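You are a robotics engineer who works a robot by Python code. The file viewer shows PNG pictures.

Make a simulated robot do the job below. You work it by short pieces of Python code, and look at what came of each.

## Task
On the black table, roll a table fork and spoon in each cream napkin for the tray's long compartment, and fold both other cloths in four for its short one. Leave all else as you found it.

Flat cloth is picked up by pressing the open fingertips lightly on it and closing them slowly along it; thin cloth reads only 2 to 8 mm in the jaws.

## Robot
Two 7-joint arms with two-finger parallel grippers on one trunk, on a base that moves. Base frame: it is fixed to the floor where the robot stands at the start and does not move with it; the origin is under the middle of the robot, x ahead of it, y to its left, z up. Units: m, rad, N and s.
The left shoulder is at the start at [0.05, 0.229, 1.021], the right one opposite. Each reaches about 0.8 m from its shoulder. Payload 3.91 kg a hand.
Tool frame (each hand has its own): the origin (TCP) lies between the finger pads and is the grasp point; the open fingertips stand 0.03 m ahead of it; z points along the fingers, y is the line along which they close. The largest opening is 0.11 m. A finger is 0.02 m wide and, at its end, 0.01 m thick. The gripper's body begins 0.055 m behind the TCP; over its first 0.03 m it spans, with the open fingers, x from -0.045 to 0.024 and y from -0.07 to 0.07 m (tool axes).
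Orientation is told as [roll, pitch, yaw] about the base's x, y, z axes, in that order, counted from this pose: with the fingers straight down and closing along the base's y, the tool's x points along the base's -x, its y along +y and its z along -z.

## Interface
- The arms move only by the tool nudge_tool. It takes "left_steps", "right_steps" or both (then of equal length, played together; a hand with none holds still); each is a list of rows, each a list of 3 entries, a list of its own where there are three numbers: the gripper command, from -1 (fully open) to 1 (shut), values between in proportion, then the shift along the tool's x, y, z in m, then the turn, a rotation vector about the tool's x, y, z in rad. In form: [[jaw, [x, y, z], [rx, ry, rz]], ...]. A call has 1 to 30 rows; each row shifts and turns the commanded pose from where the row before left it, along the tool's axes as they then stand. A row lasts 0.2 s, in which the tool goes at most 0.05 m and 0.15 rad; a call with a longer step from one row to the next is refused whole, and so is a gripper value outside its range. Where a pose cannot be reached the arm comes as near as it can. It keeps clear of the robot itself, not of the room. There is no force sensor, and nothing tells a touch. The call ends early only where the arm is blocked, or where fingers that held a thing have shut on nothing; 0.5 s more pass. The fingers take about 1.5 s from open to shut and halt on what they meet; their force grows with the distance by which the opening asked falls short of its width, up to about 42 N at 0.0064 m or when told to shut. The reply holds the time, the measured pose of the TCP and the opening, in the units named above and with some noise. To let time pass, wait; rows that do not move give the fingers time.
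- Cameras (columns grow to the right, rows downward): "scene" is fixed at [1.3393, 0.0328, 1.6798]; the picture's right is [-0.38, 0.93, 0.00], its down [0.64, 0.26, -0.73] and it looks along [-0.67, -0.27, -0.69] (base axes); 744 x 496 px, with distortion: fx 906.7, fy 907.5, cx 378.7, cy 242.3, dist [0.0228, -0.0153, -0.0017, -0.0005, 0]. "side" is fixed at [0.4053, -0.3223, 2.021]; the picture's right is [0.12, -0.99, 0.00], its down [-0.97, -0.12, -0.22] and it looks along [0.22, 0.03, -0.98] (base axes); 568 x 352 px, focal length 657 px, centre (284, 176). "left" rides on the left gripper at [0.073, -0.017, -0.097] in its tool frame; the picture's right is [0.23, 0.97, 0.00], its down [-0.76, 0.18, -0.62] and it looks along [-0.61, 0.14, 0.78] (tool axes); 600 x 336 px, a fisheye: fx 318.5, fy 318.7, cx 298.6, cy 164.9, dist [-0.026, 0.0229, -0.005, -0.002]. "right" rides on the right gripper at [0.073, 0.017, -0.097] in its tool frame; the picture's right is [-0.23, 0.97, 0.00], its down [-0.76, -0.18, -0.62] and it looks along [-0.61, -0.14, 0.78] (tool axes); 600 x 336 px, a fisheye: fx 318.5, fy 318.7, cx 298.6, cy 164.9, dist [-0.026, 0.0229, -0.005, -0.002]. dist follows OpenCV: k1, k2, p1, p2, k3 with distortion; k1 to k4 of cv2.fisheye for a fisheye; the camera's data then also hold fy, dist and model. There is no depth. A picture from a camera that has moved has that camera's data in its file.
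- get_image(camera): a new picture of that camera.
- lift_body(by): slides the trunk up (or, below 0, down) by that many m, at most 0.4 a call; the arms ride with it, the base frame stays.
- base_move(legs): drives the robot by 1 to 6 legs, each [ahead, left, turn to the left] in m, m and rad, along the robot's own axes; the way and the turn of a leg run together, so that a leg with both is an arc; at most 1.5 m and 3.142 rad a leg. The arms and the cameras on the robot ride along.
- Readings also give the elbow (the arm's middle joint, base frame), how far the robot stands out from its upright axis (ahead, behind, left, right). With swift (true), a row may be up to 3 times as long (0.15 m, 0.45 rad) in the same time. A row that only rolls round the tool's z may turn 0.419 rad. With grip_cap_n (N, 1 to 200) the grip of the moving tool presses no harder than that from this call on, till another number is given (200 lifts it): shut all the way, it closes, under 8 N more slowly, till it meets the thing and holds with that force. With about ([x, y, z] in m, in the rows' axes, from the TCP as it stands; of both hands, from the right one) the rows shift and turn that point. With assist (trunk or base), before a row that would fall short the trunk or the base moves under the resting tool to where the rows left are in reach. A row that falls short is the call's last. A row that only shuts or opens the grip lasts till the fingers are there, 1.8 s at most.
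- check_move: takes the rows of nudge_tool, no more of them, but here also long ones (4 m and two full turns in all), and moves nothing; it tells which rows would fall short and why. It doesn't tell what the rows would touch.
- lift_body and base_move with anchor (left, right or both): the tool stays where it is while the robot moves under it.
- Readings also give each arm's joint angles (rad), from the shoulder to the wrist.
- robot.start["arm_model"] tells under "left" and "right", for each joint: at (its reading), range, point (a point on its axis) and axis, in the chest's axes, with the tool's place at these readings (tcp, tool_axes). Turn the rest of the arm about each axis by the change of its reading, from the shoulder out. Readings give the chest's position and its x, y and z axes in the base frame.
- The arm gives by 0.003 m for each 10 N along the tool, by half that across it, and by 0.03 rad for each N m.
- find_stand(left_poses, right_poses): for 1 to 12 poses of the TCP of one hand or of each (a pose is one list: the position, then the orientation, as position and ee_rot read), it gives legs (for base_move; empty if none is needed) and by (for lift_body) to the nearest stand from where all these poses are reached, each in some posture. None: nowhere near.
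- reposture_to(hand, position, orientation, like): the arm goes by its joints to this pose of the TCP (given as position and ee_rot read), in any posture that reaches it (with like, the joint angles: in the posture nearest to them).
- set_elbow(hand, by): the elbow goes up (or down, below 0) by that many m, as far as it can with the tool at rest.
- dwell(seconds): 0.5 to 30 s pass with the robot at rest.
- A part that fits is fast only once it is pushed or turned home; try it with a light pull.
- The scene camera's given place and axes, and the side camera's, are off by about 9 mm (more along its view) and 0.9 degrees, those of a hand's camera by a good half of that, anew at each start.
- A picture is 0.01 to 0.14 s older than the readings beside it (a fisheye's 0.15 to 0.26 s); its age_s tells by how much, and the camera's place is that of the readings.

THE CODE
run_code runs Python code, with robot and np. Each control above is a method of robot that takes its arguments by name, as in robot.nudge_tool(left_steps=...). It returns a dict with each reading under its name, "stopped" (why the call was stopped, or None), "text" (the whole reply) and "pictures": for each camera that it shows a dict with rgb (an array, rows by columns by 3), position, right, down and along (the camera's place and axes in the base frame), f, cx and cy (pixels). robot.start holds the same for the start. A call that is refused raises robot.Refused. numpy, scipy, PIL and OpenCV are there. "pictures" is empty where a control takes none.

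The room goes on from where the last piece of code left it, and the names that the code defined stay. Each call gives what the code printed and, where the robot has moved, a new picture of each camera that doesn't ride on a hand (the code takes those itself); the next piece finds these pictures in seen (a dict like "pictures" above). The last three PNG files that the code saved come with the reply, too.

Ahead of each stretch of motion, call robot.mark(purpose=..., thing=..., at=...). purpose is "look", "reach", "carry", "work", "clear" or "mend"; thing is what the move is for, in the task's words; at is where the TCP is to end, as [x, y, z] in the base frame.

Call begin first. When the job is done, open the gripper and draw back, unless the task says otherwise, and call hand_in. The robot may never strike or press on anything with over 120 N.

Request:
begin()

```text
The code runs in /workdir/runs/start0.
t: 0.0
left_position: [0.4587, -0.0422, 0.9997]
left_ee_rot: [-0.007, 0.004, -0.001]
left_grip_width: 0.1099
left_joint angles: [1.969, 0.065, -1.58, 1.246, 1.95, -1.705, 1.206]
left_elbow: [0.3359, 0.229, 1.1411]
right_position: [0.3672, -0.4428, 1.0256]
right_ee_rot: [0.005, 0.007, -0.002]
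right_grip_width: 0.1099
right_joint angles: [-0.063, 2.042, 0.297, 1.707, 2.079, -1.714, 0.26]
right_elbow: [0.0778, -0.503, 1.1649]
trunk travel left (down, up): [-0.241, 0.262]
robot x, y, heading: [0.0001, -0.0008, -0.0]
stands out: [0.5, 0.3, 0.3, 0.57]
chest position: [-0.0, 0.0001, 1.0206]
chest axes: [[1.0, 0.0, 0.0], [0.0, 1.0, 0.0], [0.0, 0.0, 1.0]]
at 0 s; pictures: scene, side
```

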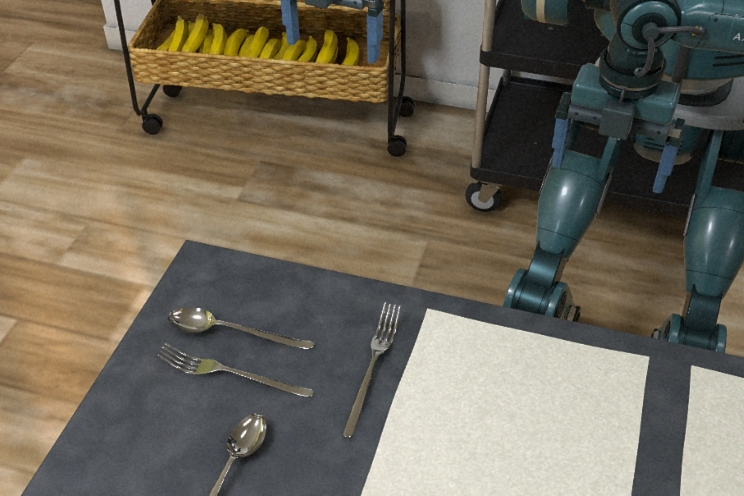

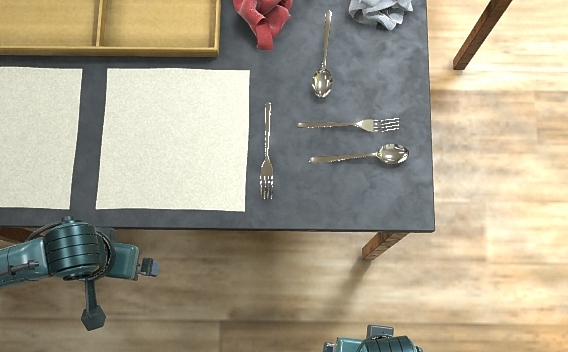

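```python
from PIL import Image
import cv2, json
print(robot.start.keys())
for k,v in robot.start.items():
    if k!='pictures': print(k, v)
P={}
for c in ['scene','side','left','right']:
    r=robot.get_image(camera=c)
    p=r['pictures'][c]
    P[c]=p
    print(c,{k:v for k,v in p.items() if k!='rgb'})
    Image.fromarray(p['rgb']).resize((p['rgb'].shape[1]*2,p['rgb'].shape[0]*2),Image.LANCZOS).save(c+'.png')
```

```text
dict_keys(['stopped', 'text', 't', 'left_position', 'left_ee_rot', 'left_grip_width', 'left_joint angles', 'left_elbow', 'right_position', 'right_ee_rot', 'right_grip_width', 'right_joint angles', 'right_elbow', 'trunk travel left (down, up)', 'robot x, y, heading', 'stands out', 'chest position', 'chest axes', 'pictures', 'arm_model'])
stopped None
text t: 0.0
left_position: [0.4587, -0.0422, 0.9997]
left_ee_rot: [-0.007, 0.004, -0.001]
left_grip_width: 0.1099
left_joint angles: [1.969, 0.065, -1.58, 1.246, 1.95, -1.705, 1.206]
left_elbow: [0.3359, 0.229, 1.1411]
right_position: [0.3672, -0.4428, 1.0256]
right_ee_rot: [0.005, 0.007, -0.002]
right_grip_width: 0.1099
right_joint angles: [-0.063, 2.042, 0.297, 1.707, 2.079, -1.714, 0.26]
right_elbow: [0.0778, -0.503, 1.1649]
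trunk travel left (down, up): [-0.241, 0.262]
robot x, y, heading: [0.0001, -0.0008, -0.0]
stands out: [0.5, 0.3, 0.3, 0.57]
chest position: [-0.0, 0.0001, 1.0206]
chest axes: [[1.0, 0.0, 0.0], [0.0, 1.0, 0.0], [0.0, 0.0, 1.0]]
t 0.0
left_position [0.4587, -0.0422, 0.9997]
left_ee_rot [-0.007, 0.004, -0.001]
left_grip_width 0.1099
left_joint angles [1.969, 0.065, -1.58, 1.246, 1.95, -1.705, 1.206]
left_elbow [0.3359, 0.229, 1.1411]
right_position [0.3672, -0.4428, 1.0256]
right_ee_rot [0.005, 0.007, -0.002]
right_grip_width 0.1099
right_joint angles [-0.063, 2.042, 0.297, 1.707, 2.079, -1.714, 0.26]
right_elbow [0.0778, -0.503, 1.1649]
trunk travel left (down, up) [-0.241, 0.262]
robot x, y, heading [0.0001, -0.0008, -0.0]
stands out [0.5, 0.3, 0.3, 0.57]
chest position [-0.0, 0.0001, 1.0206]
chest axes [[1.0, 0.0, 0.0], [0.0, 1.0, 0.0], [0.0, 0.0, 1.0]]
arm_model {'left': {'at': [1.96838, 0.06528, -1.5797, 1.24669, 1.94988, -1.70501, 1.2055], 'range': [[-1.15192, 2.96706], [-0.40143, 2.56563], [-2.56563, 2.56563], [0.03491, 2.51327], [-2.86234, 2.86234], [-2.00713, 2.00713], [-3.00197, 3.00197]], 'point': [[0.05, 0.1646, 0.0], [0.05, 0.229, 0.0], [0.1356, 0.2351, 0.0359], [0.3365, 0.2293, 0.1201], [0.3874, 0.148, 0.1407], [0.4595, -0.0407, 0.1691], [0.4593, -0.0411, 0.1141]], 'axis': [[0.0, -1.0, 0.0], [-0.3872, 0.0, 0.922], [-0.9201, -0.0652, -0.3863], [0.3866, 0.0089, -0.9222], [-0.3532, 0.9251, -0.1392], [-0.9345, -0.3559, 0.006], [0.0037, 0.0072, 1.0]], 'slides': [False, False, False, False, False, False, False], 'tcp': [0.4588, -0.0421, -0.0209], 'tool_axes': [[-1.0, 0.0015, 0.0037], [0.0014, 1.0, -0.0072], [-0.0037, -0.0072, -1.0]]}, 'right': {'at': [-0.06301, 2.04238, 0.29723, 1.70728, 2.07939, -1.71409, 0.26023], 'range': [[-1.15192, 2.96706], [-0.40143, 2.56563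], [-2.56563, 2.56563], [0.03491, 2.51327], [-2.86234, 2.86234], [-2.00713, 2.00713], [-3.00197, 3.00197]], 'point': [[0.05, -0.1646, 0.0], [0.05, -0.229, 0.0], [0.0527, -0.3119, 0.0422], [0.0783, -0.5025, 0.1445], [0.1734, -0.4955, 0.1672], [0.3688, -0.4439, 0.1951], [0.3684, -0.4436, 0.1401]], 'axis': [[0.0, -1.0, 0.0], [-0.998, 0.0, 0.063], [0.0286, -0.8909, 0.4534], [-0.2387, 0.4343, 0.8686], [0.9578, 0.253, 0.1367], [0.2563, -0.9666, -0.0069], [-0.0078, 0.0051, -1.0]], 'slides': [False, False, False, False, False, False, False], 'tcp': [0.3673, -0.4429, 0.0051], 'tool_axes': [[-1.0, 0.0009, 0.0078], [0.001, 1.0, 0.0051], [-0.0078, 0.0051, -1.0]]}}
scene {'position': array([1.3393, 0.0328, 1.6798]), 'right': array([-0.3765,  0.9264,  0.    ]), 'down': array([ 0.6377,  0.2591, -0.7254]), 'along': array([-0.672 , -0.2731, -0.6883]), 'f': 906.7, 'cx': 378.7, 'cy': 242.3, 'fy': 907.5, 'dist': array([ 0.0228, -0.0153, -0.0017, -0.0005,  0.    ]), 'model': 'radial', 'age_s': 0.037}
side {'position': array([ 0.4053, -0.3223,  2.021 ]), 'right': array([ 0.1235, -0.9923,  0.    ]), 'down': array([-0.9678, -0.1204, -0.2211]), 'along': array([ 0.2194,  0.0273, -0.9753]), 'f': 656.8, 'cx': 284.0, 'cy': 176.0, 'age_s': 0.016}
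left {'position': array([ 0.3862, -0.0581,  1.0971]), 'right': array([-0.2264,  0.974 , -0.0067]), 'down': array([0.7637, 0.1818, 0.6195]), 'along': array([ 0.6046,  0.1351, -0.785 ]), 'f': 318.5, 'cx': 298.6, 'cy': 164.9, 'fy': 318.7, 'dist': array([-0.026 ,  0.0229, -0.005 , -0.002 ]), 'model': 'fisheye', 'age_s': 0.213}
right {'position': array([ 0.2948, -0.4257,  1.1234]), 'right': array([0.2275, 0.9737, 0.0028]), 'down': array([ 0.7659, -0.1808,  0.617 ]), 'along': array([ 0.6014, -0.1383, -0.7869]), 'f': 318.5, 'cx': 298.6, 'cy': 164.9, 'fy': 318.7, 'dist': array([-0.026 ,  0.0229, -0.005 , -0.002 ]), 'model': 'fisheye', 'age_s': 0.22}
at 0 s; pictures: side.png, left.png, right.png
```

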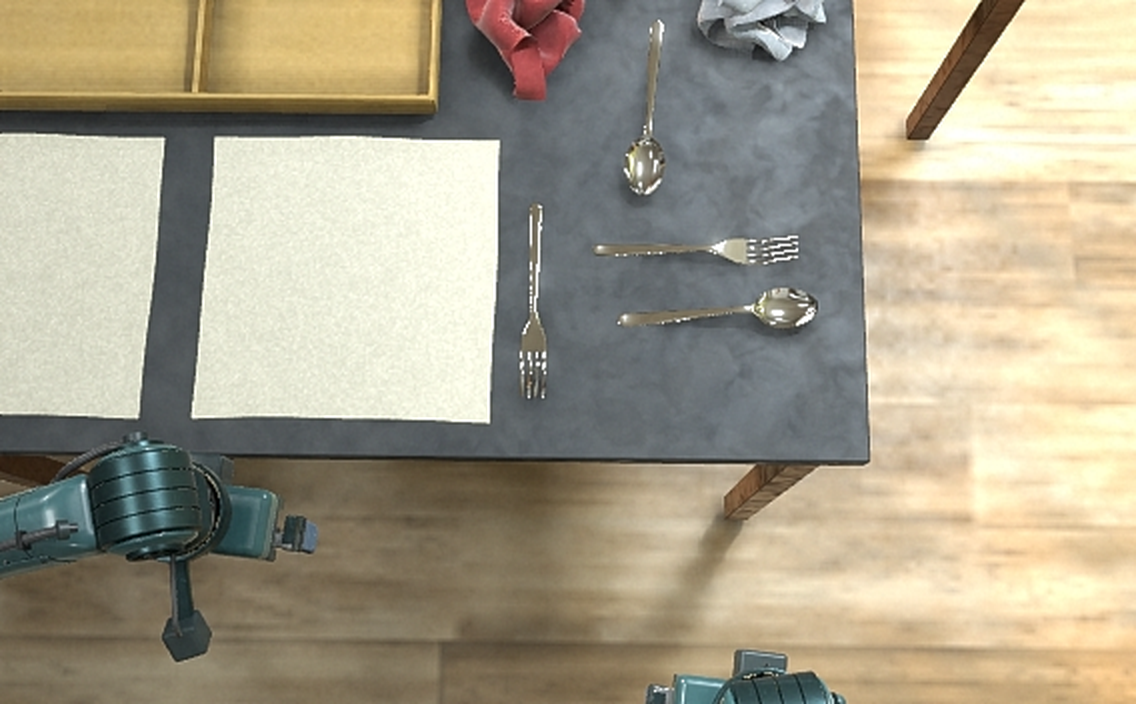

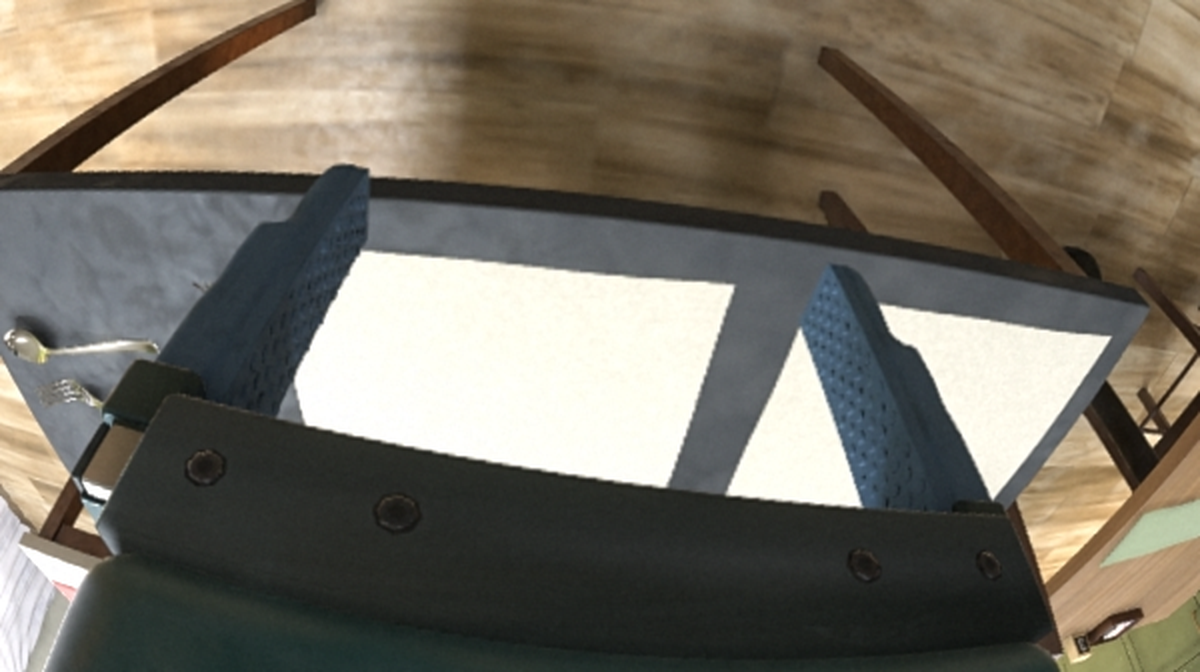

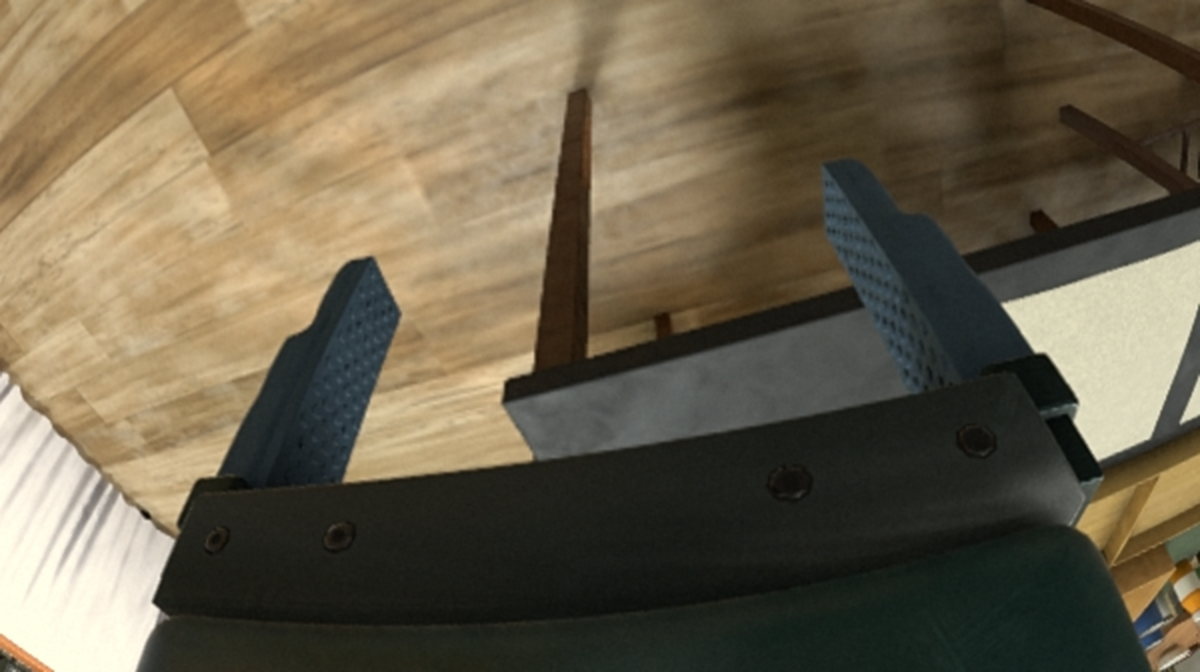

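```python
from scipy.spatial.transform import Rotation as Rot
def ray(p,uv):
    uv=np.array(uv,float).reshape(-1,1,2)
    K=np.array([[p['f'],0,p['cx']],[0,p.get('fy',p['f']),p['cy']],[0,0,1.]])
    m=p.get('model')
    if m=='fisheye':
        n=cv2.fisheye.undistortPoints(uv,K,np.array(p['dist'],float)).reshape(-1,2)
    elif m=='radial':
        n=cv2.undistortPoints(uv,K,np.array(p['dist'],float)).reshape(-1,2)
    else:
        n=(uv.reshape(-1,2)-[p['cx'],p['cy']])/p['f']
    d=n[:,:1]*p['right']+n[:,1:]*p['down']+p['along']
    return d/np.linalg.norm(d,axis=1,keepdims=True)
def onz(p,uv,z):
    d=ray(p,uv); o=np.array(p['position'])
    return o+d*((z-o[2])/d[:,2:3])
def proj(p,X):
    X=np.array(X,float).reshape(-1,3)-p['position']
    c=np.stack([X@p['right'],X@p['down'],X@p['along']],1)
    m=p.get('model')
    if m=='fisheye':
        r=np.hypot(c[:,0],c[:,1]); th=np.arctan2(r,c[:,2]); k=p['dist']
        td=th*(1+k[0]*th**2+k[1]*th**4+k[2]*th**6+k[3]*th**8)
        x=td*c[:,0]/np.maximum(r,1e-9); y=td*c[:,1]/np.maximum(r,1e-9)
    else:
        x=c[:,0]/c[:,2]; y=c[:,1]/c[:,2]
        if m=='radial':
            k1,k2,p1,p2,k3=p['dist']; r2=x*x+y*y; s=1+k1*r2+k2*r2**2+k3*r2**3
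            x,y=x*s+2*p1*x*y+p2*(r2+2*x*x), y*s+p1*(r2+2*y*y)+2*p2*x*y
    return np.stack([x*p['f']+p['cx'],y*p.get('fy',p['f'])+p['cy']],1)
def tri(obs):
    A=np.zeros((3,3));b=np.zeros(3);L=[]
    for p,uv in obs:
        d=ray(p,uv)[0];o=np.array(p['position']);M=np.eye(3)-np.outer(d,d);A+=M;b+=M@o;L.append((M,o))
    X=np.linalg.solve(A,b)
    return X,[round(float(np.linalg.norm(M@(X-o))),4) for M,o in L]
def crop(p,box,s,name):
    im=Image.fromarray(p['rgb']).crop(box); im=im.resize((im.width*s,im.height*s),Image.BICUBIC); im.save(name)
np.set_printoptions(precision=4,suppress=True,linewidth=150)
print('corner',tri([(P['scene'],(186,240)),(P['side'],(435,229.5))]))
print('napA near right',tri([(P['scene'],(427,308.5)),(P['side'],(245,211.5)),(P['left'],(181,125.5))]))
print('napA near left',tri([(P['scene'],(649,356.5)),(P['side'],(95.5,208.5)),(P['left'],(367.5,142))]))
print('napB near right',tri([(P['scene'],(691,365.5)),(P['side'],(69.5,209))]))
print('spoon end',tri([(P['scene'],(314,345)),(P['side'],(308.5,160.5))]))
print('fork end',tri([(P['scene'],(313,393)),(P['side'],(297,125))]))
print('fork end',tri([(P['scene'],(347,437)),(P['side'],(268,102))]))
Image.fromarray(P['scene']['rgb']).resize((1488,992),Image.LANCZOS).save('scene.png')
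```

```text
corner (array([ 0.6033, -0.5646,  0.8261]), [0.0119, 0.0119])
napA near right (array([ 0.5949, -0.1947,  0.8011]), [0.0199, 0.0301, 0.0425])
napA near left (array([0.5638, 0.0615, 0.811 ]), [0.0123, 0.0118, 0.0058])
napB near right (array([0.5623, 0.1102, 0.8186]), [0.0112, 0.0112])
spoon end (array([ 0.7059, -0.3213,  0.824 ]), [0.0103, 0.0103])
fork end (array([ 0.7723, -0.2915,  0.824 ]), [0.0103, 0.0103])
fork end (array([ 0.812 , -0.2308,  0.8221]), [0.0102, 0.0102])
at 0 s; pictures: scene.png
```

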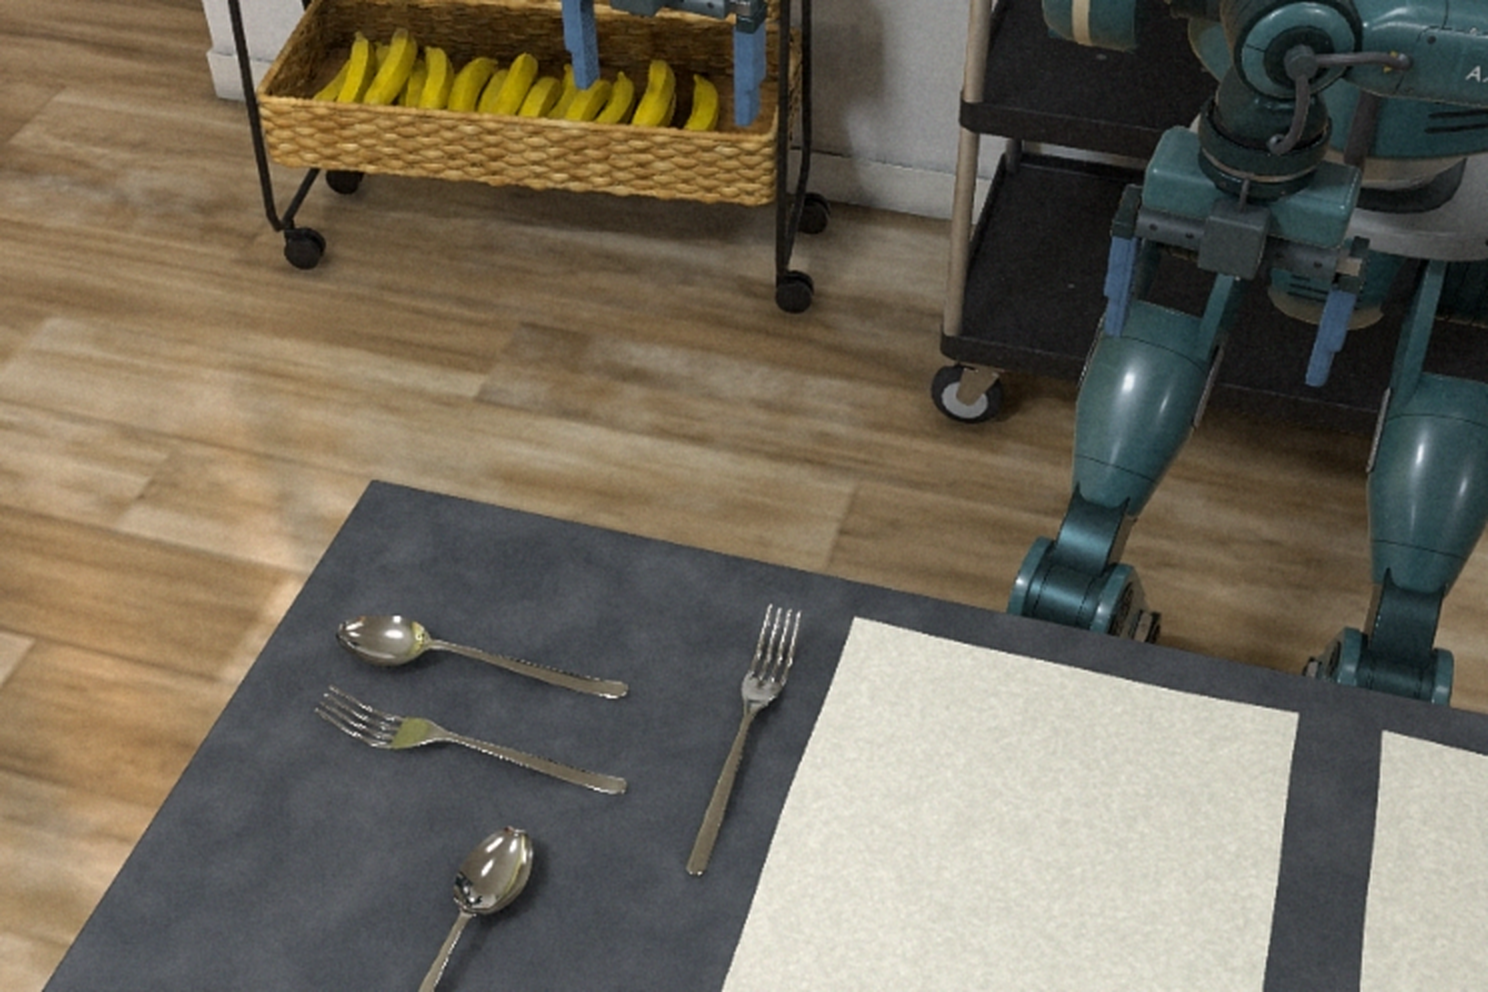

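```python
z=0.82
s=P['side']
for n,uv in dict(tablecorner=(435,229.5),table_far_right=(427,0),table_near_left=(0,226),A_nr=(245,211.5),A_nl=(95.5,208.5),A_fl=(107.5,68.5),A_fr=(250,70.3),B_nr=(69.5,209),B_fr=(82,69),tray_nr=(219,56),tray_div=(98,48),red=(265,49),gray=(385,29),fork1end=(268,102),fork1tip=(267,199),spoon1end=(329,10),spoon1tip=(321,97),fork2end=(297,125),fork2tip=(399,125),spoon2end=(308.5,160.5),spoon2tip=(409,154)).items():
    print(n,onz(s,uv,z)[0])
print()
s=P['scene']
for n,uv in dict(tablecorner=(186,240),A_nr=(427,308.5),A_nl=(649,356.5),B_nr=(691,365.5),fork1end=(347,437),fork2end=(313,393),spoon2end=(314,345)).items():
    print(n,onz(s,uv,z)[0])
print()
s=P['left']
for n,uv in dict(A_nl=(367.5,142),B_nl=(556,168),table_nl=(574,153),tab_edge=(300,107),tab_edge2=(100,96)).items():
    print(n,onz(s,uv,z)[0])
s=P['right']
for n,uv in dict(corner=(252,201)).items():
    print(n,onz(s,uv,z)[0])
for h in ['left','right']:
    pos=np.array(robot.start[h+'_position'])
    for sg in (1,-1):
        X=pos+[0,sg*0.06,-0.03]
        print(h,sg,proj(P['scene'],X),proj(P['side'],X),proj(P[h],X))
```

```text
tablecorner [ 0.6096 -0.577   0.82  ]
table_far_right [ 1.0682 -0.5275  0.82  ]
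table_near_left [0.5171 0.2191 0.82  ]
A_nr [ 0.5996 -0.2253  0.82  ]
A_nl [0.571  0.0505 0.82  ]
A_fl [0.846  0.0788 0.82  ]
A_fr [ 0.8766 -0.197   0.82  ]
B_nr [0.5641 0.0981 0.82  ]
B_fr [0.8389 0.1279 0.82  ]
tray_nr [ 0.8986 -0.1328  0.82  ]
tray_div [0.8859 0.1051 0.82  ]
red [ 0.9243 -0.2202  0.82  ]
gray [ 0.9955 -0.4499  0.82  ]
fork1end [ 0.8165 -0.2401  0.82  ]
fork1tip [ 0.628  -0.2627  0.82  ]
spoon1end [ 1.0225 -0.3357  0.82  ]
spoon1tip [ 0.8392 -0.3402  0.82  ]
fork2end [ 0.7776 -0.301   0.82  ]
fork2tip [ 0.8016 -0.4941  0.82  ]
spoon2end [ 0.7109 -0.3308  0.82  ]
spoon2tip [ 0.7469 -0.5178  0.82  ]

tablecorner [ 0.5958 -0.5563  0.82  ]
A_nr [ 0.5905 -0.2048  0.82  ]
A_nl [0.563  0.0717 0.82  ]
B_nr [0.558  0.1208 0.82  ]
fork1end [ 0.8075 -0.2218  0.82  ]
fork2end [ 0.7665 -0.2831  0.82  ]
spoon2end [ 0.6999 -0.313   0.82  ]

A_nl [0.5523 0.054  0.82  ]
B_nl [0.5183 0.356  0.82  ]
table_nl [0.4853 0.3745 0.82  ]
tab_edge [ 0.529  -0.0254  0.82  ]
tab_edge2 [ 0.5562 -0.2449  0.82  ]
corner [ 0.5724 -0.5541  0.82  ]
left 1 [[644.6677 199.9724]] [[ 76.2975 263.7634]] [[413.4248 145.692 ]]
left -1 [[546.3875 176.0425]] [[150.6257 273.1367]] [[173.2082  97.1974]]
right 1 [[364.7333  72.4292]] [[320.7047 355.6954]] [[422.6074  98.1085]]
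right -1 [[285.5828  54.4396]] [[400.083  365.9085]] [[183.1635 146.3631]]
at 0 s; pictures: none, as the robot has not moved
```

```python
AM=robot.start['arm_model']
R0=np.diag([-1.,1,-1])
def rpy2R(r): return Rot.from_euler('xyz',r).as_matrix()@R0
def R2rpy(R): return Rot.from_matrix(R@R0.T).as_euler('xyz')
def fk(h,q,full=False):
    m=AM[h]; R=np.eye(3); t=np.zeros(3); pts=[];axs=[]
    for i in range(7):
        a=np.array(m['axis'][i]);a=a/np.linalg.norm(a);p=np.array(m['point'][i])
        pts.append(R@p+t);axs.append(R@a)
        Ri=Rot.from_rotvec(a*(q[i]-m['at'][i])).as_matrix()
        t=t+R@(p-Ri@p);R=R@Ri
    tcp=R@np.array(m['tcp'])+t; Rt=R@np.array(m['tool_axes']).T
    return (tcp,Rt,np.array(pts),np.array(axs)) if full else (tcp,Rt)
for h in AM:
    p=np.array(AM[h]['point']); print(h,np.linalg.norm(p[3]-p[1]),np.linalg.norm(p[5]-p[3]),np.linalg.norm(np.array(AM[h]['tcp'])-p[5]))
print(onz(P['scene'],[(540,300),(690,340)],0.08), onz(P['scene'],[(484,200)],0.05))
for poses in ([[0.85,-0.2,0.85,0,0,0]],[[1.0,-0.1,0.85,0,0,0]],[[1.1,-0.4,0.85,0,0,0]]):
    print(robot.find_stand(right_poses=poses))
crop(P['scene'],(480,0,744,360),3,'a.png')
```

```text
left 0.3106547118586808 0.30071581268699527 0.19000644725903382
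right 0.31061775544871867 0.300640266764118 0.19000855243909417
[[-0.182  -0.1673  0.08  ]
 [-0.1895  0.1837  0.08  ]] [[-0.5168 -0.4095  0.05  ]]
{'stopped': None, 'text': 'legs: [[0.375, 0.0, 0.0]]\nby: 0.0', 'legs': [[0.375, 0.0, 0.0]], 'by': 0.0, 'pictures': {}}
{'stopped': None, 'text': 'legs: [[0.3, 0.0, 0.0], [0.0, 0.0, 1.047]]\nby: 0.0', 'legs': [[0.3, 0.0, 0.0], [0.0, 0.0, 1.047]], 'by': 0.0, 'pictures': {}}
{'stopped': None, 'text': 'legs: [[0.375, -0.3, 0.0], [0.0, 0.0, 1.047]]\nby: -0.1', 'legs': [[0.375, -0.3, 0.0], [0.0, 0.0, 1.047]], 'by': -0.1, 'pictures': {}}
at 0 s; pictures: scene, side, a.png
```

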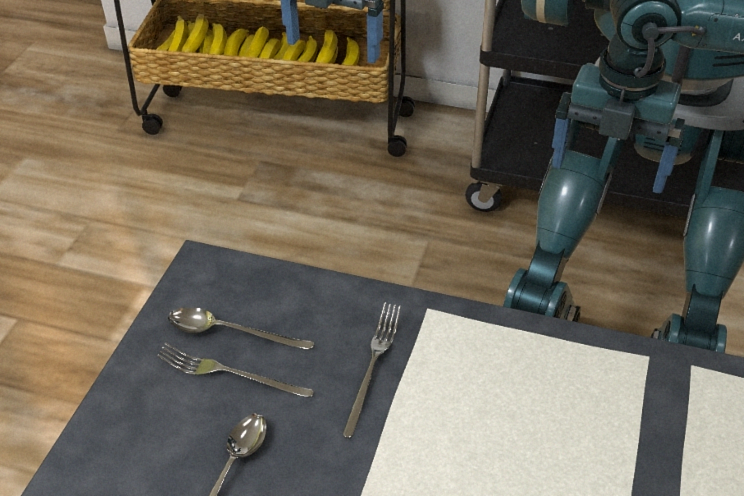

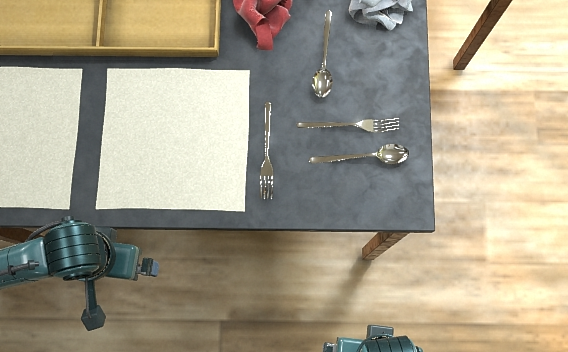

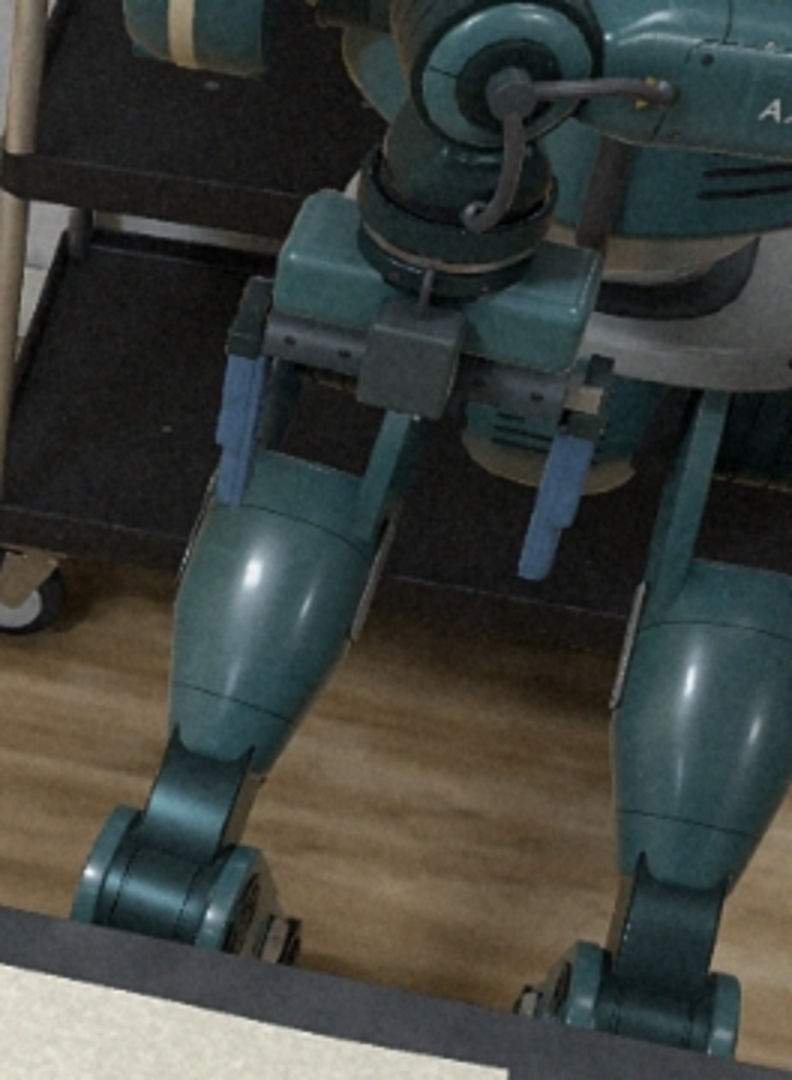

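```python
for x in (0.8,0.85,0.9,0.95,1.0,1.05,1.1,1.2):
    r=robot.find_stand(right_poses=[[x,-0.2,0.85,0,0,0]],left_poses=[[x,0.2,0.85,0,0,0]])
    print(x,r['text'].replace('\n',' '))
```

```text
0.8 legs: [[0.3, 0.0, 0.0]] by: 0.0
0.85 legs: [[0.375, 0.0, 0.0]] by: 0.0
0.9 legs: [[0.375, 0.0, 0.0]] by: 0.0
0.95 legs: [[0.375, 0.0, 0.0]] by: 0.0
1.0 legs: [[0.375, 0.0, 0.0]] by: 0.0
1.05 legs: None by: None
1.1 legs: None by: None
1.2 legs: None by: None
at 0 s; pictures: scene, side
```

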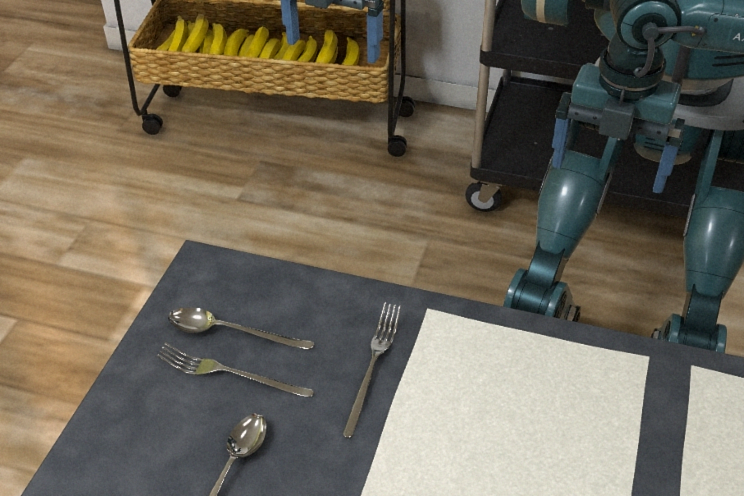

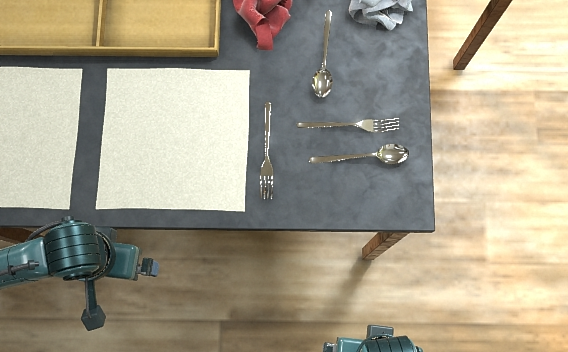

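```python
from PIL import ImageDraw
def snap(c,n=4):
    acc=None;rs=[]
    for i in range(n):
        r=robot.get_image(camera=c);p=r['pictures'][c];rs.append(r)
        acc=p['rgb'].astype(float) if acc is None else acc+p['rgb']
    p=dict(p);p['rgb']=(acc/n).round().astype(np.uint8);p['cam']=c
    p['rs']=[{k:v for k,v in r.items() if k not in('pictures',)} for r in rs]
    return p
def tiles(items,name,half=16,s=10,cols=5):
    W=2*half*s;rows=(len(items)+cols-1)//cols
    out=Image.new('RGB',(W*min(cols,len(items)),W*rows))
    for i,(p,uv,lab) in enumerate(items):
        x0=int(round(uv[0]))-half;y0=int(round(uv[1]))-half
        im=Image.fromarray(p['rgb']).crop((x0,y0,x0+2*half,y0+2*half)).resize((W,W),Image.BICUBIC)
        d=ImageDraw.Draw(im);cx=(uv[0]-x0+.5)*s;cy=(uv[1]-y0+.5)*s
        d.ellipse((cx-3,cy-3,cx+3,cy+3),outline=(255,0,0));d.text((3,3),f'{lab} {uv[0]:.1f},{uv[1]:.1f}',fill=(255,0,255));d.rectangle((0,0,W-1,W-1),outline=(0,255,0))
        out.paste(im,((i%cols)*W,(i//cols)*W))
    out.save(name)
P0={c:snap(c,6) for c in ['scene','side','left','right']}
print(P0['left']['rs'][0].keys())
print([ (r.get('t'),r.get('left_position')) for r in P0['left']['rs']])
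S,D,Lc,Rc=P0['scene'],P0['side'],P0['left'],P0['right']
tiles([(S,(557,166),'Lf-'),(S,(659,190),'Lf+'),(S,(293,42),'Rf-'),(S,(374,60),'Rf+'),(D,(152,268),'Lf-'),
       (S,(186,240),'tab'),(S,(427,308.5),'Anr'),(S,(649,356.5),'Anl'),(S,(691,365.5),'Bnr'),(D,(435,229.5),'tab'),
       (D,(245,211.5),'Anr'),(D,(95.5,208.5),'Anl'),(D,(69.5,209),'Bnr'),(Lc,(367.5,142),'Anl'),(Rc,(252,201),'tab')],'a.png',half=14,s=10)
tiles([(Lc,(175,84),'Lf-'),(Lc,(417,133),'Lf+'),(Rc,(183,130),'Rf-'),(Rc,(420,81),'Rf+'),(Lc,(556,168),'Bnl'),(Lc,(574,153),'tabL')],'b.png',half=24,s=8,cols=3)
```

```text
dict_keys(['stopped', 'text', 'taken'])
[(None, None), (None, None), (None, None), (None, None), (None, None), (None, None)]
at 0 s; pictures: a.png, b.png
```

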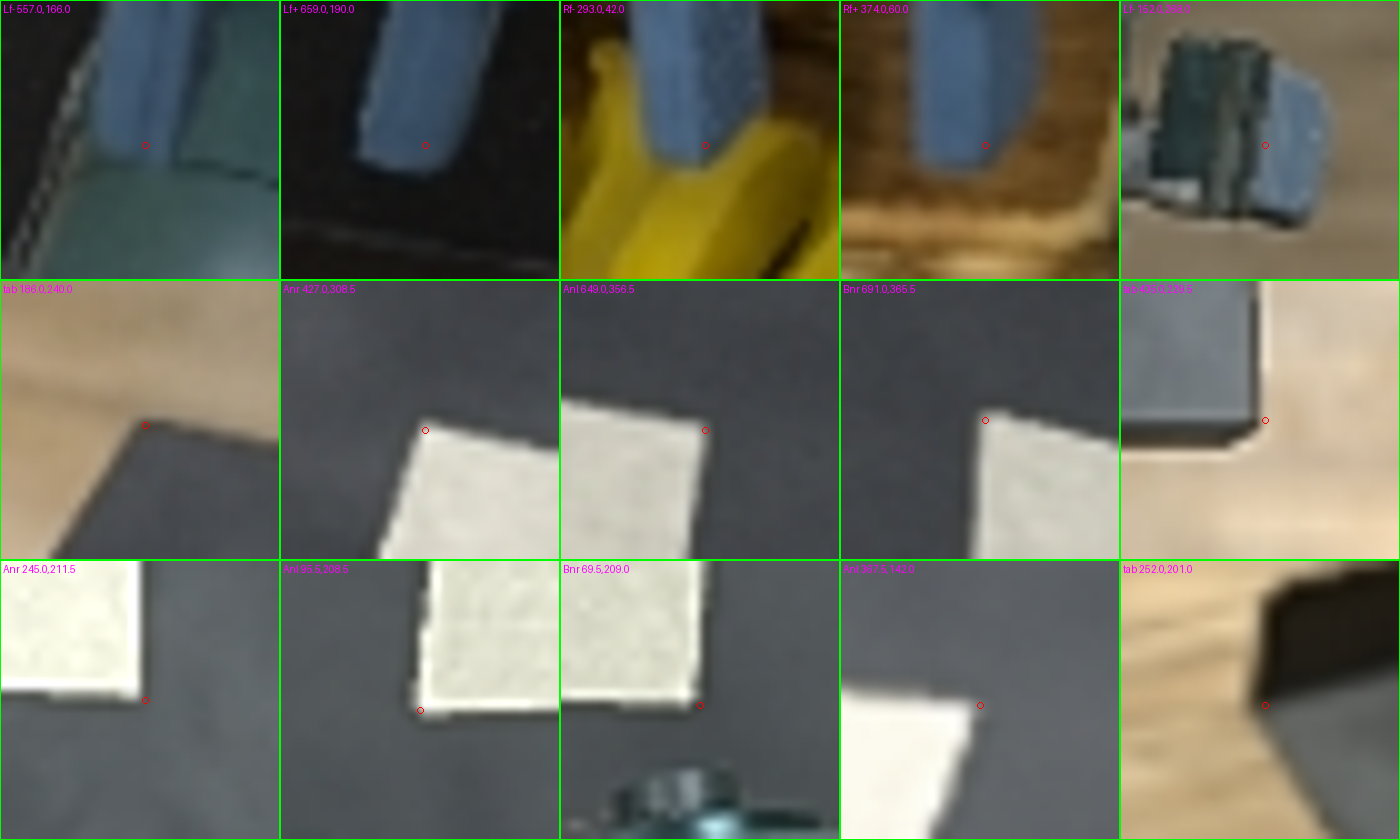

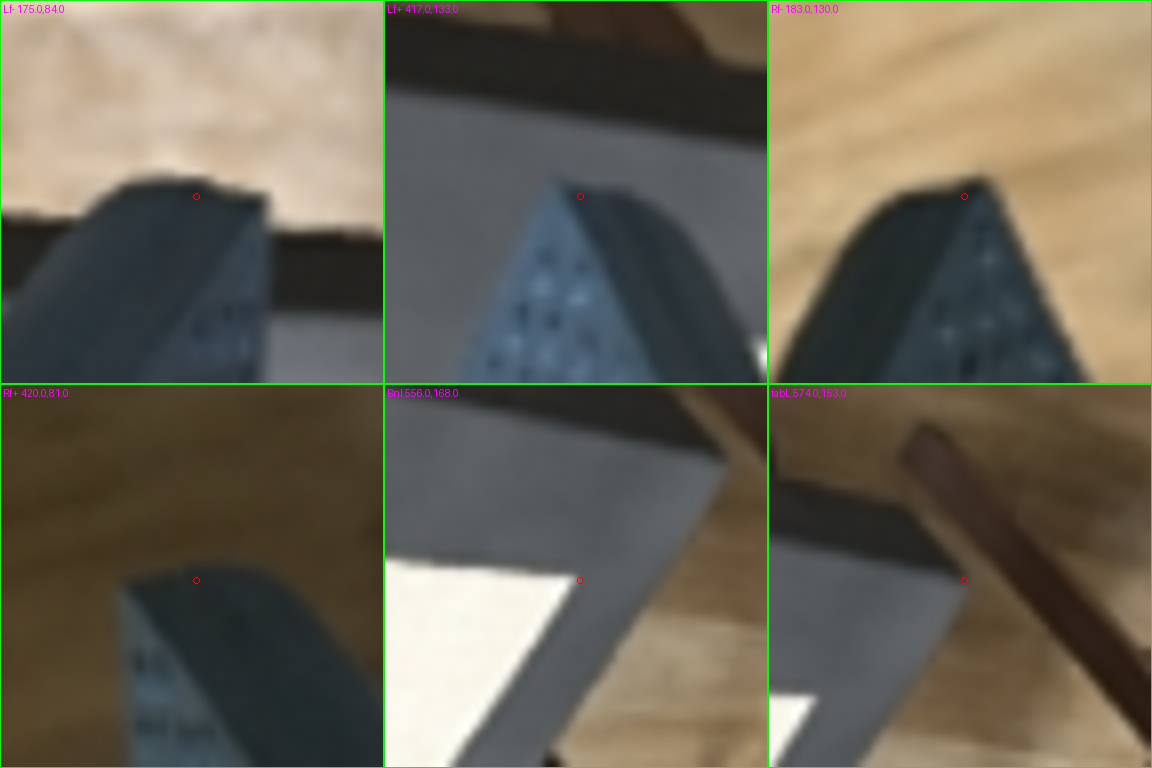

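```python
from scipy.optimize import least_squares
CAL={c:np.zeros(6) for c in ['scene','side','left','right']}
def fix(p,cal=None):
    c=CAL[p['cam']] if cal is None else cal
    B=np.stack([p['right'],p['down'],p['along']],1)
    U,_,Vt=np.linalg.svd(B);B=U@Vt
    q=dict(p);q['position']=np.array(p['position'])+B@c[:3]
    B2=B@Rot.from_rotvec(c[3:]).as_matrix()
    q['right'],q['down'],q['along']=B2.T
    return q
def toolpt(r,h,x): return np.array(r[h+'_position'])+rpy2R(r[h+'_ee_rot'])@np.array(x)
st=robot.start
# observations: (picture, name or fixed xyz, uv, sigma px)
OBS=[(S,toolpt(st,'left',(-0.01,-0.06,0.03)),(555.5,168.3),2.5),(S,toolpt(st,'left',(-0.01,0.06,0.03)),(656.3,192.3),2.5),
(S,toolpt(st,'right',(-0.01,-0.06,0.03)),(290,44.3),2.5),(S,toolpt(st,'right',(-0.01,0.06,0.03)),(371,62.5),2.5),
(D,toolpt(st,'left',(0,-0.066,0.02)),(157.5,268.5),3),
(Lc,toolpt(st,'left',(0.01,-0.055,0.03)),(184.2,84),2),(Lc,toolpt(st,'left',(0.01,0.055,0.03)),(414,131),2),
(Rc,toolpt(st,'right',(0.01,-0.055,0.03)),(185.7,127.6),2),(Rc,toolpt(st,'right',(0.01,0.055,0.03)),(410.5,81.3),2),
(S,'tab',(185.6,239.4),.6),(D,'tab',(434,229.5),.6),(Rc,'tab',(250.4,201),1.5),
(S,'Anr',(426.8,307.7),.6),(D,'Anr',(244.6,211.3),.6),
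(S,'Anl',(649.3,355.7),.6),(D,'Anl',(95,208.8),.6),(Lc,'Anl',(367,141.7),1.5),
(S,'Bnr',(690.6,364.5),.6),(D,'Bnr',(69,209.2),.6),
(S,'_f1e',(347.5,437),1),(D,'_f1e',(268,102),1),(S,'_f2e',(313,393),1),(D,'_f2e',(297,125),1),(S,'_s2e',(314,345),1),(D,'_s2e',(308.5,160.5),1)]
cams=['scene','side','left','right']
PTS={};ZT=0.82;ZPRIOR=None
def BA(verbose=True):
    global ZT
    names=sorted({o[1] for o in OBS if isinstance(o[1],str)})
    x0=[np.concatenate([CAL[c] for c in cams]),[ZT]]
    for n in names:
        o=[o for o in OBS if isinstance(o[1],str) and o[1]==n][0]
        x0.append(PTS.get(n,onz(fix(o[0]),o[2],ZT)[0]))
    x0=np.concatenate(x0)
    def res(x,pr=False):
        r=[];cal={c:x[6*i:6*i+6] for i,c in enumerate(cams)};zt=x[24];pt={n:x[25+3*i:28+3*i] for i,n in enumerate(names)}
        for c in cams:
            k=1 if c in('scene','side') else .55
            r+=list(cal[c]/(k*np.array([.005,.005,.009,.009,.009,.009])))
        if ZPRIOR: r.append((zt-ZPRIOR[0])/ZPRIOR[1])
        for n in names:
            if n[0]=='_': r.append((pt[n][2]-zt-0.003)/0.002)
            elif n[0]=='*': r.append((pt[n][2]-zt-0.04)/0.1)
            else: r.append((pt[n][2]-zt-(0 if n.startswith('tab') else 0.0015))/0.0007)
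        for p,X,uv,sg in OBS:
            e=proj(fix(p,cal[p['cam']]),pt[X] if isinstance(X,str) else X)[0]-uv
            if pr and np.abs(e/sg).max()>1.2: print(p['cam'],X,e)
            r+=list(e/sg)
        return np.array(r)
    s=least_squares(res,x0,loss='soft_l1',f_scale=2,x_scale=0.01)
    x=s.x;res(x,verbose)
    for i,c in enumerate(cams): CAL[c]=x[6*i:6*i+6].copy()
    ZT=x[24]
    for i,n in enumerate(names): PTS[n]=x[25+3*i:28+3*i].copy()
    cov=np.linalg.inv(s.jac.T@s.jac)
    if verbose: print('cost',s.cost,'ZT',ZT,'+-',cov[24,24]**.5);print(CAL);print(PTS)
BA()
print(onz(fix(Lc),[(556,167.5),(574.3,152.7)],ZT), onz(fix(D),[(0,225.3),(427,0)],ZT), onz(fix(S),[(744,356.5),(22,495)],ZT))
```

```text
cost 5.974668836324689 ZT 0.794161381801111 +- 0.002193245048991405
{'scene': array([-0.0042,  0.0011,  0.0085, -0.0128, -0.0066, -0.0009]), 'side': array([-0.002 ,  0.0021,  0.0074, -0.0077, -0.0045,  0.0055]), 'left': array([-0.0006, -0.0019, -0.0001,  0.0012,  0.0015,  0.    ]), 'right': array([ 0.0001, -0.    , -0.0027, -0.0029, -0.0021,  0.0001])}
{'Anl': array([0.5634, 0.0631, 0.7958]), 'Anr': array([ 0.5922, -0.2165,  0.7956]), 'Bnr': array([0.5573, 0.1119, 0.7956]), '_f1e': array([ 0.8108, -0.2322,  0.7965]), '_f2e': array([ 0.7708, -0.2943,  0.797 ]), '_s2e': array([ 0.7039, -0.3245,  0.7967]), 'tab': array([ 0.5995, -0.5716,  0.7943])}
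[[0.5272 0.3919 0.7942]
 [0.4914 0.4133 0.7942]] [[ 0.5119  0.2355  0.7942]
 [ 1.063  -0.5247  0.7942]] [[ 0.5191  0.1703  0.7942]
 [ 1.0094 -0.5278  0.7942]]
at 0 s; pictures: none, as the robot has not moved
```

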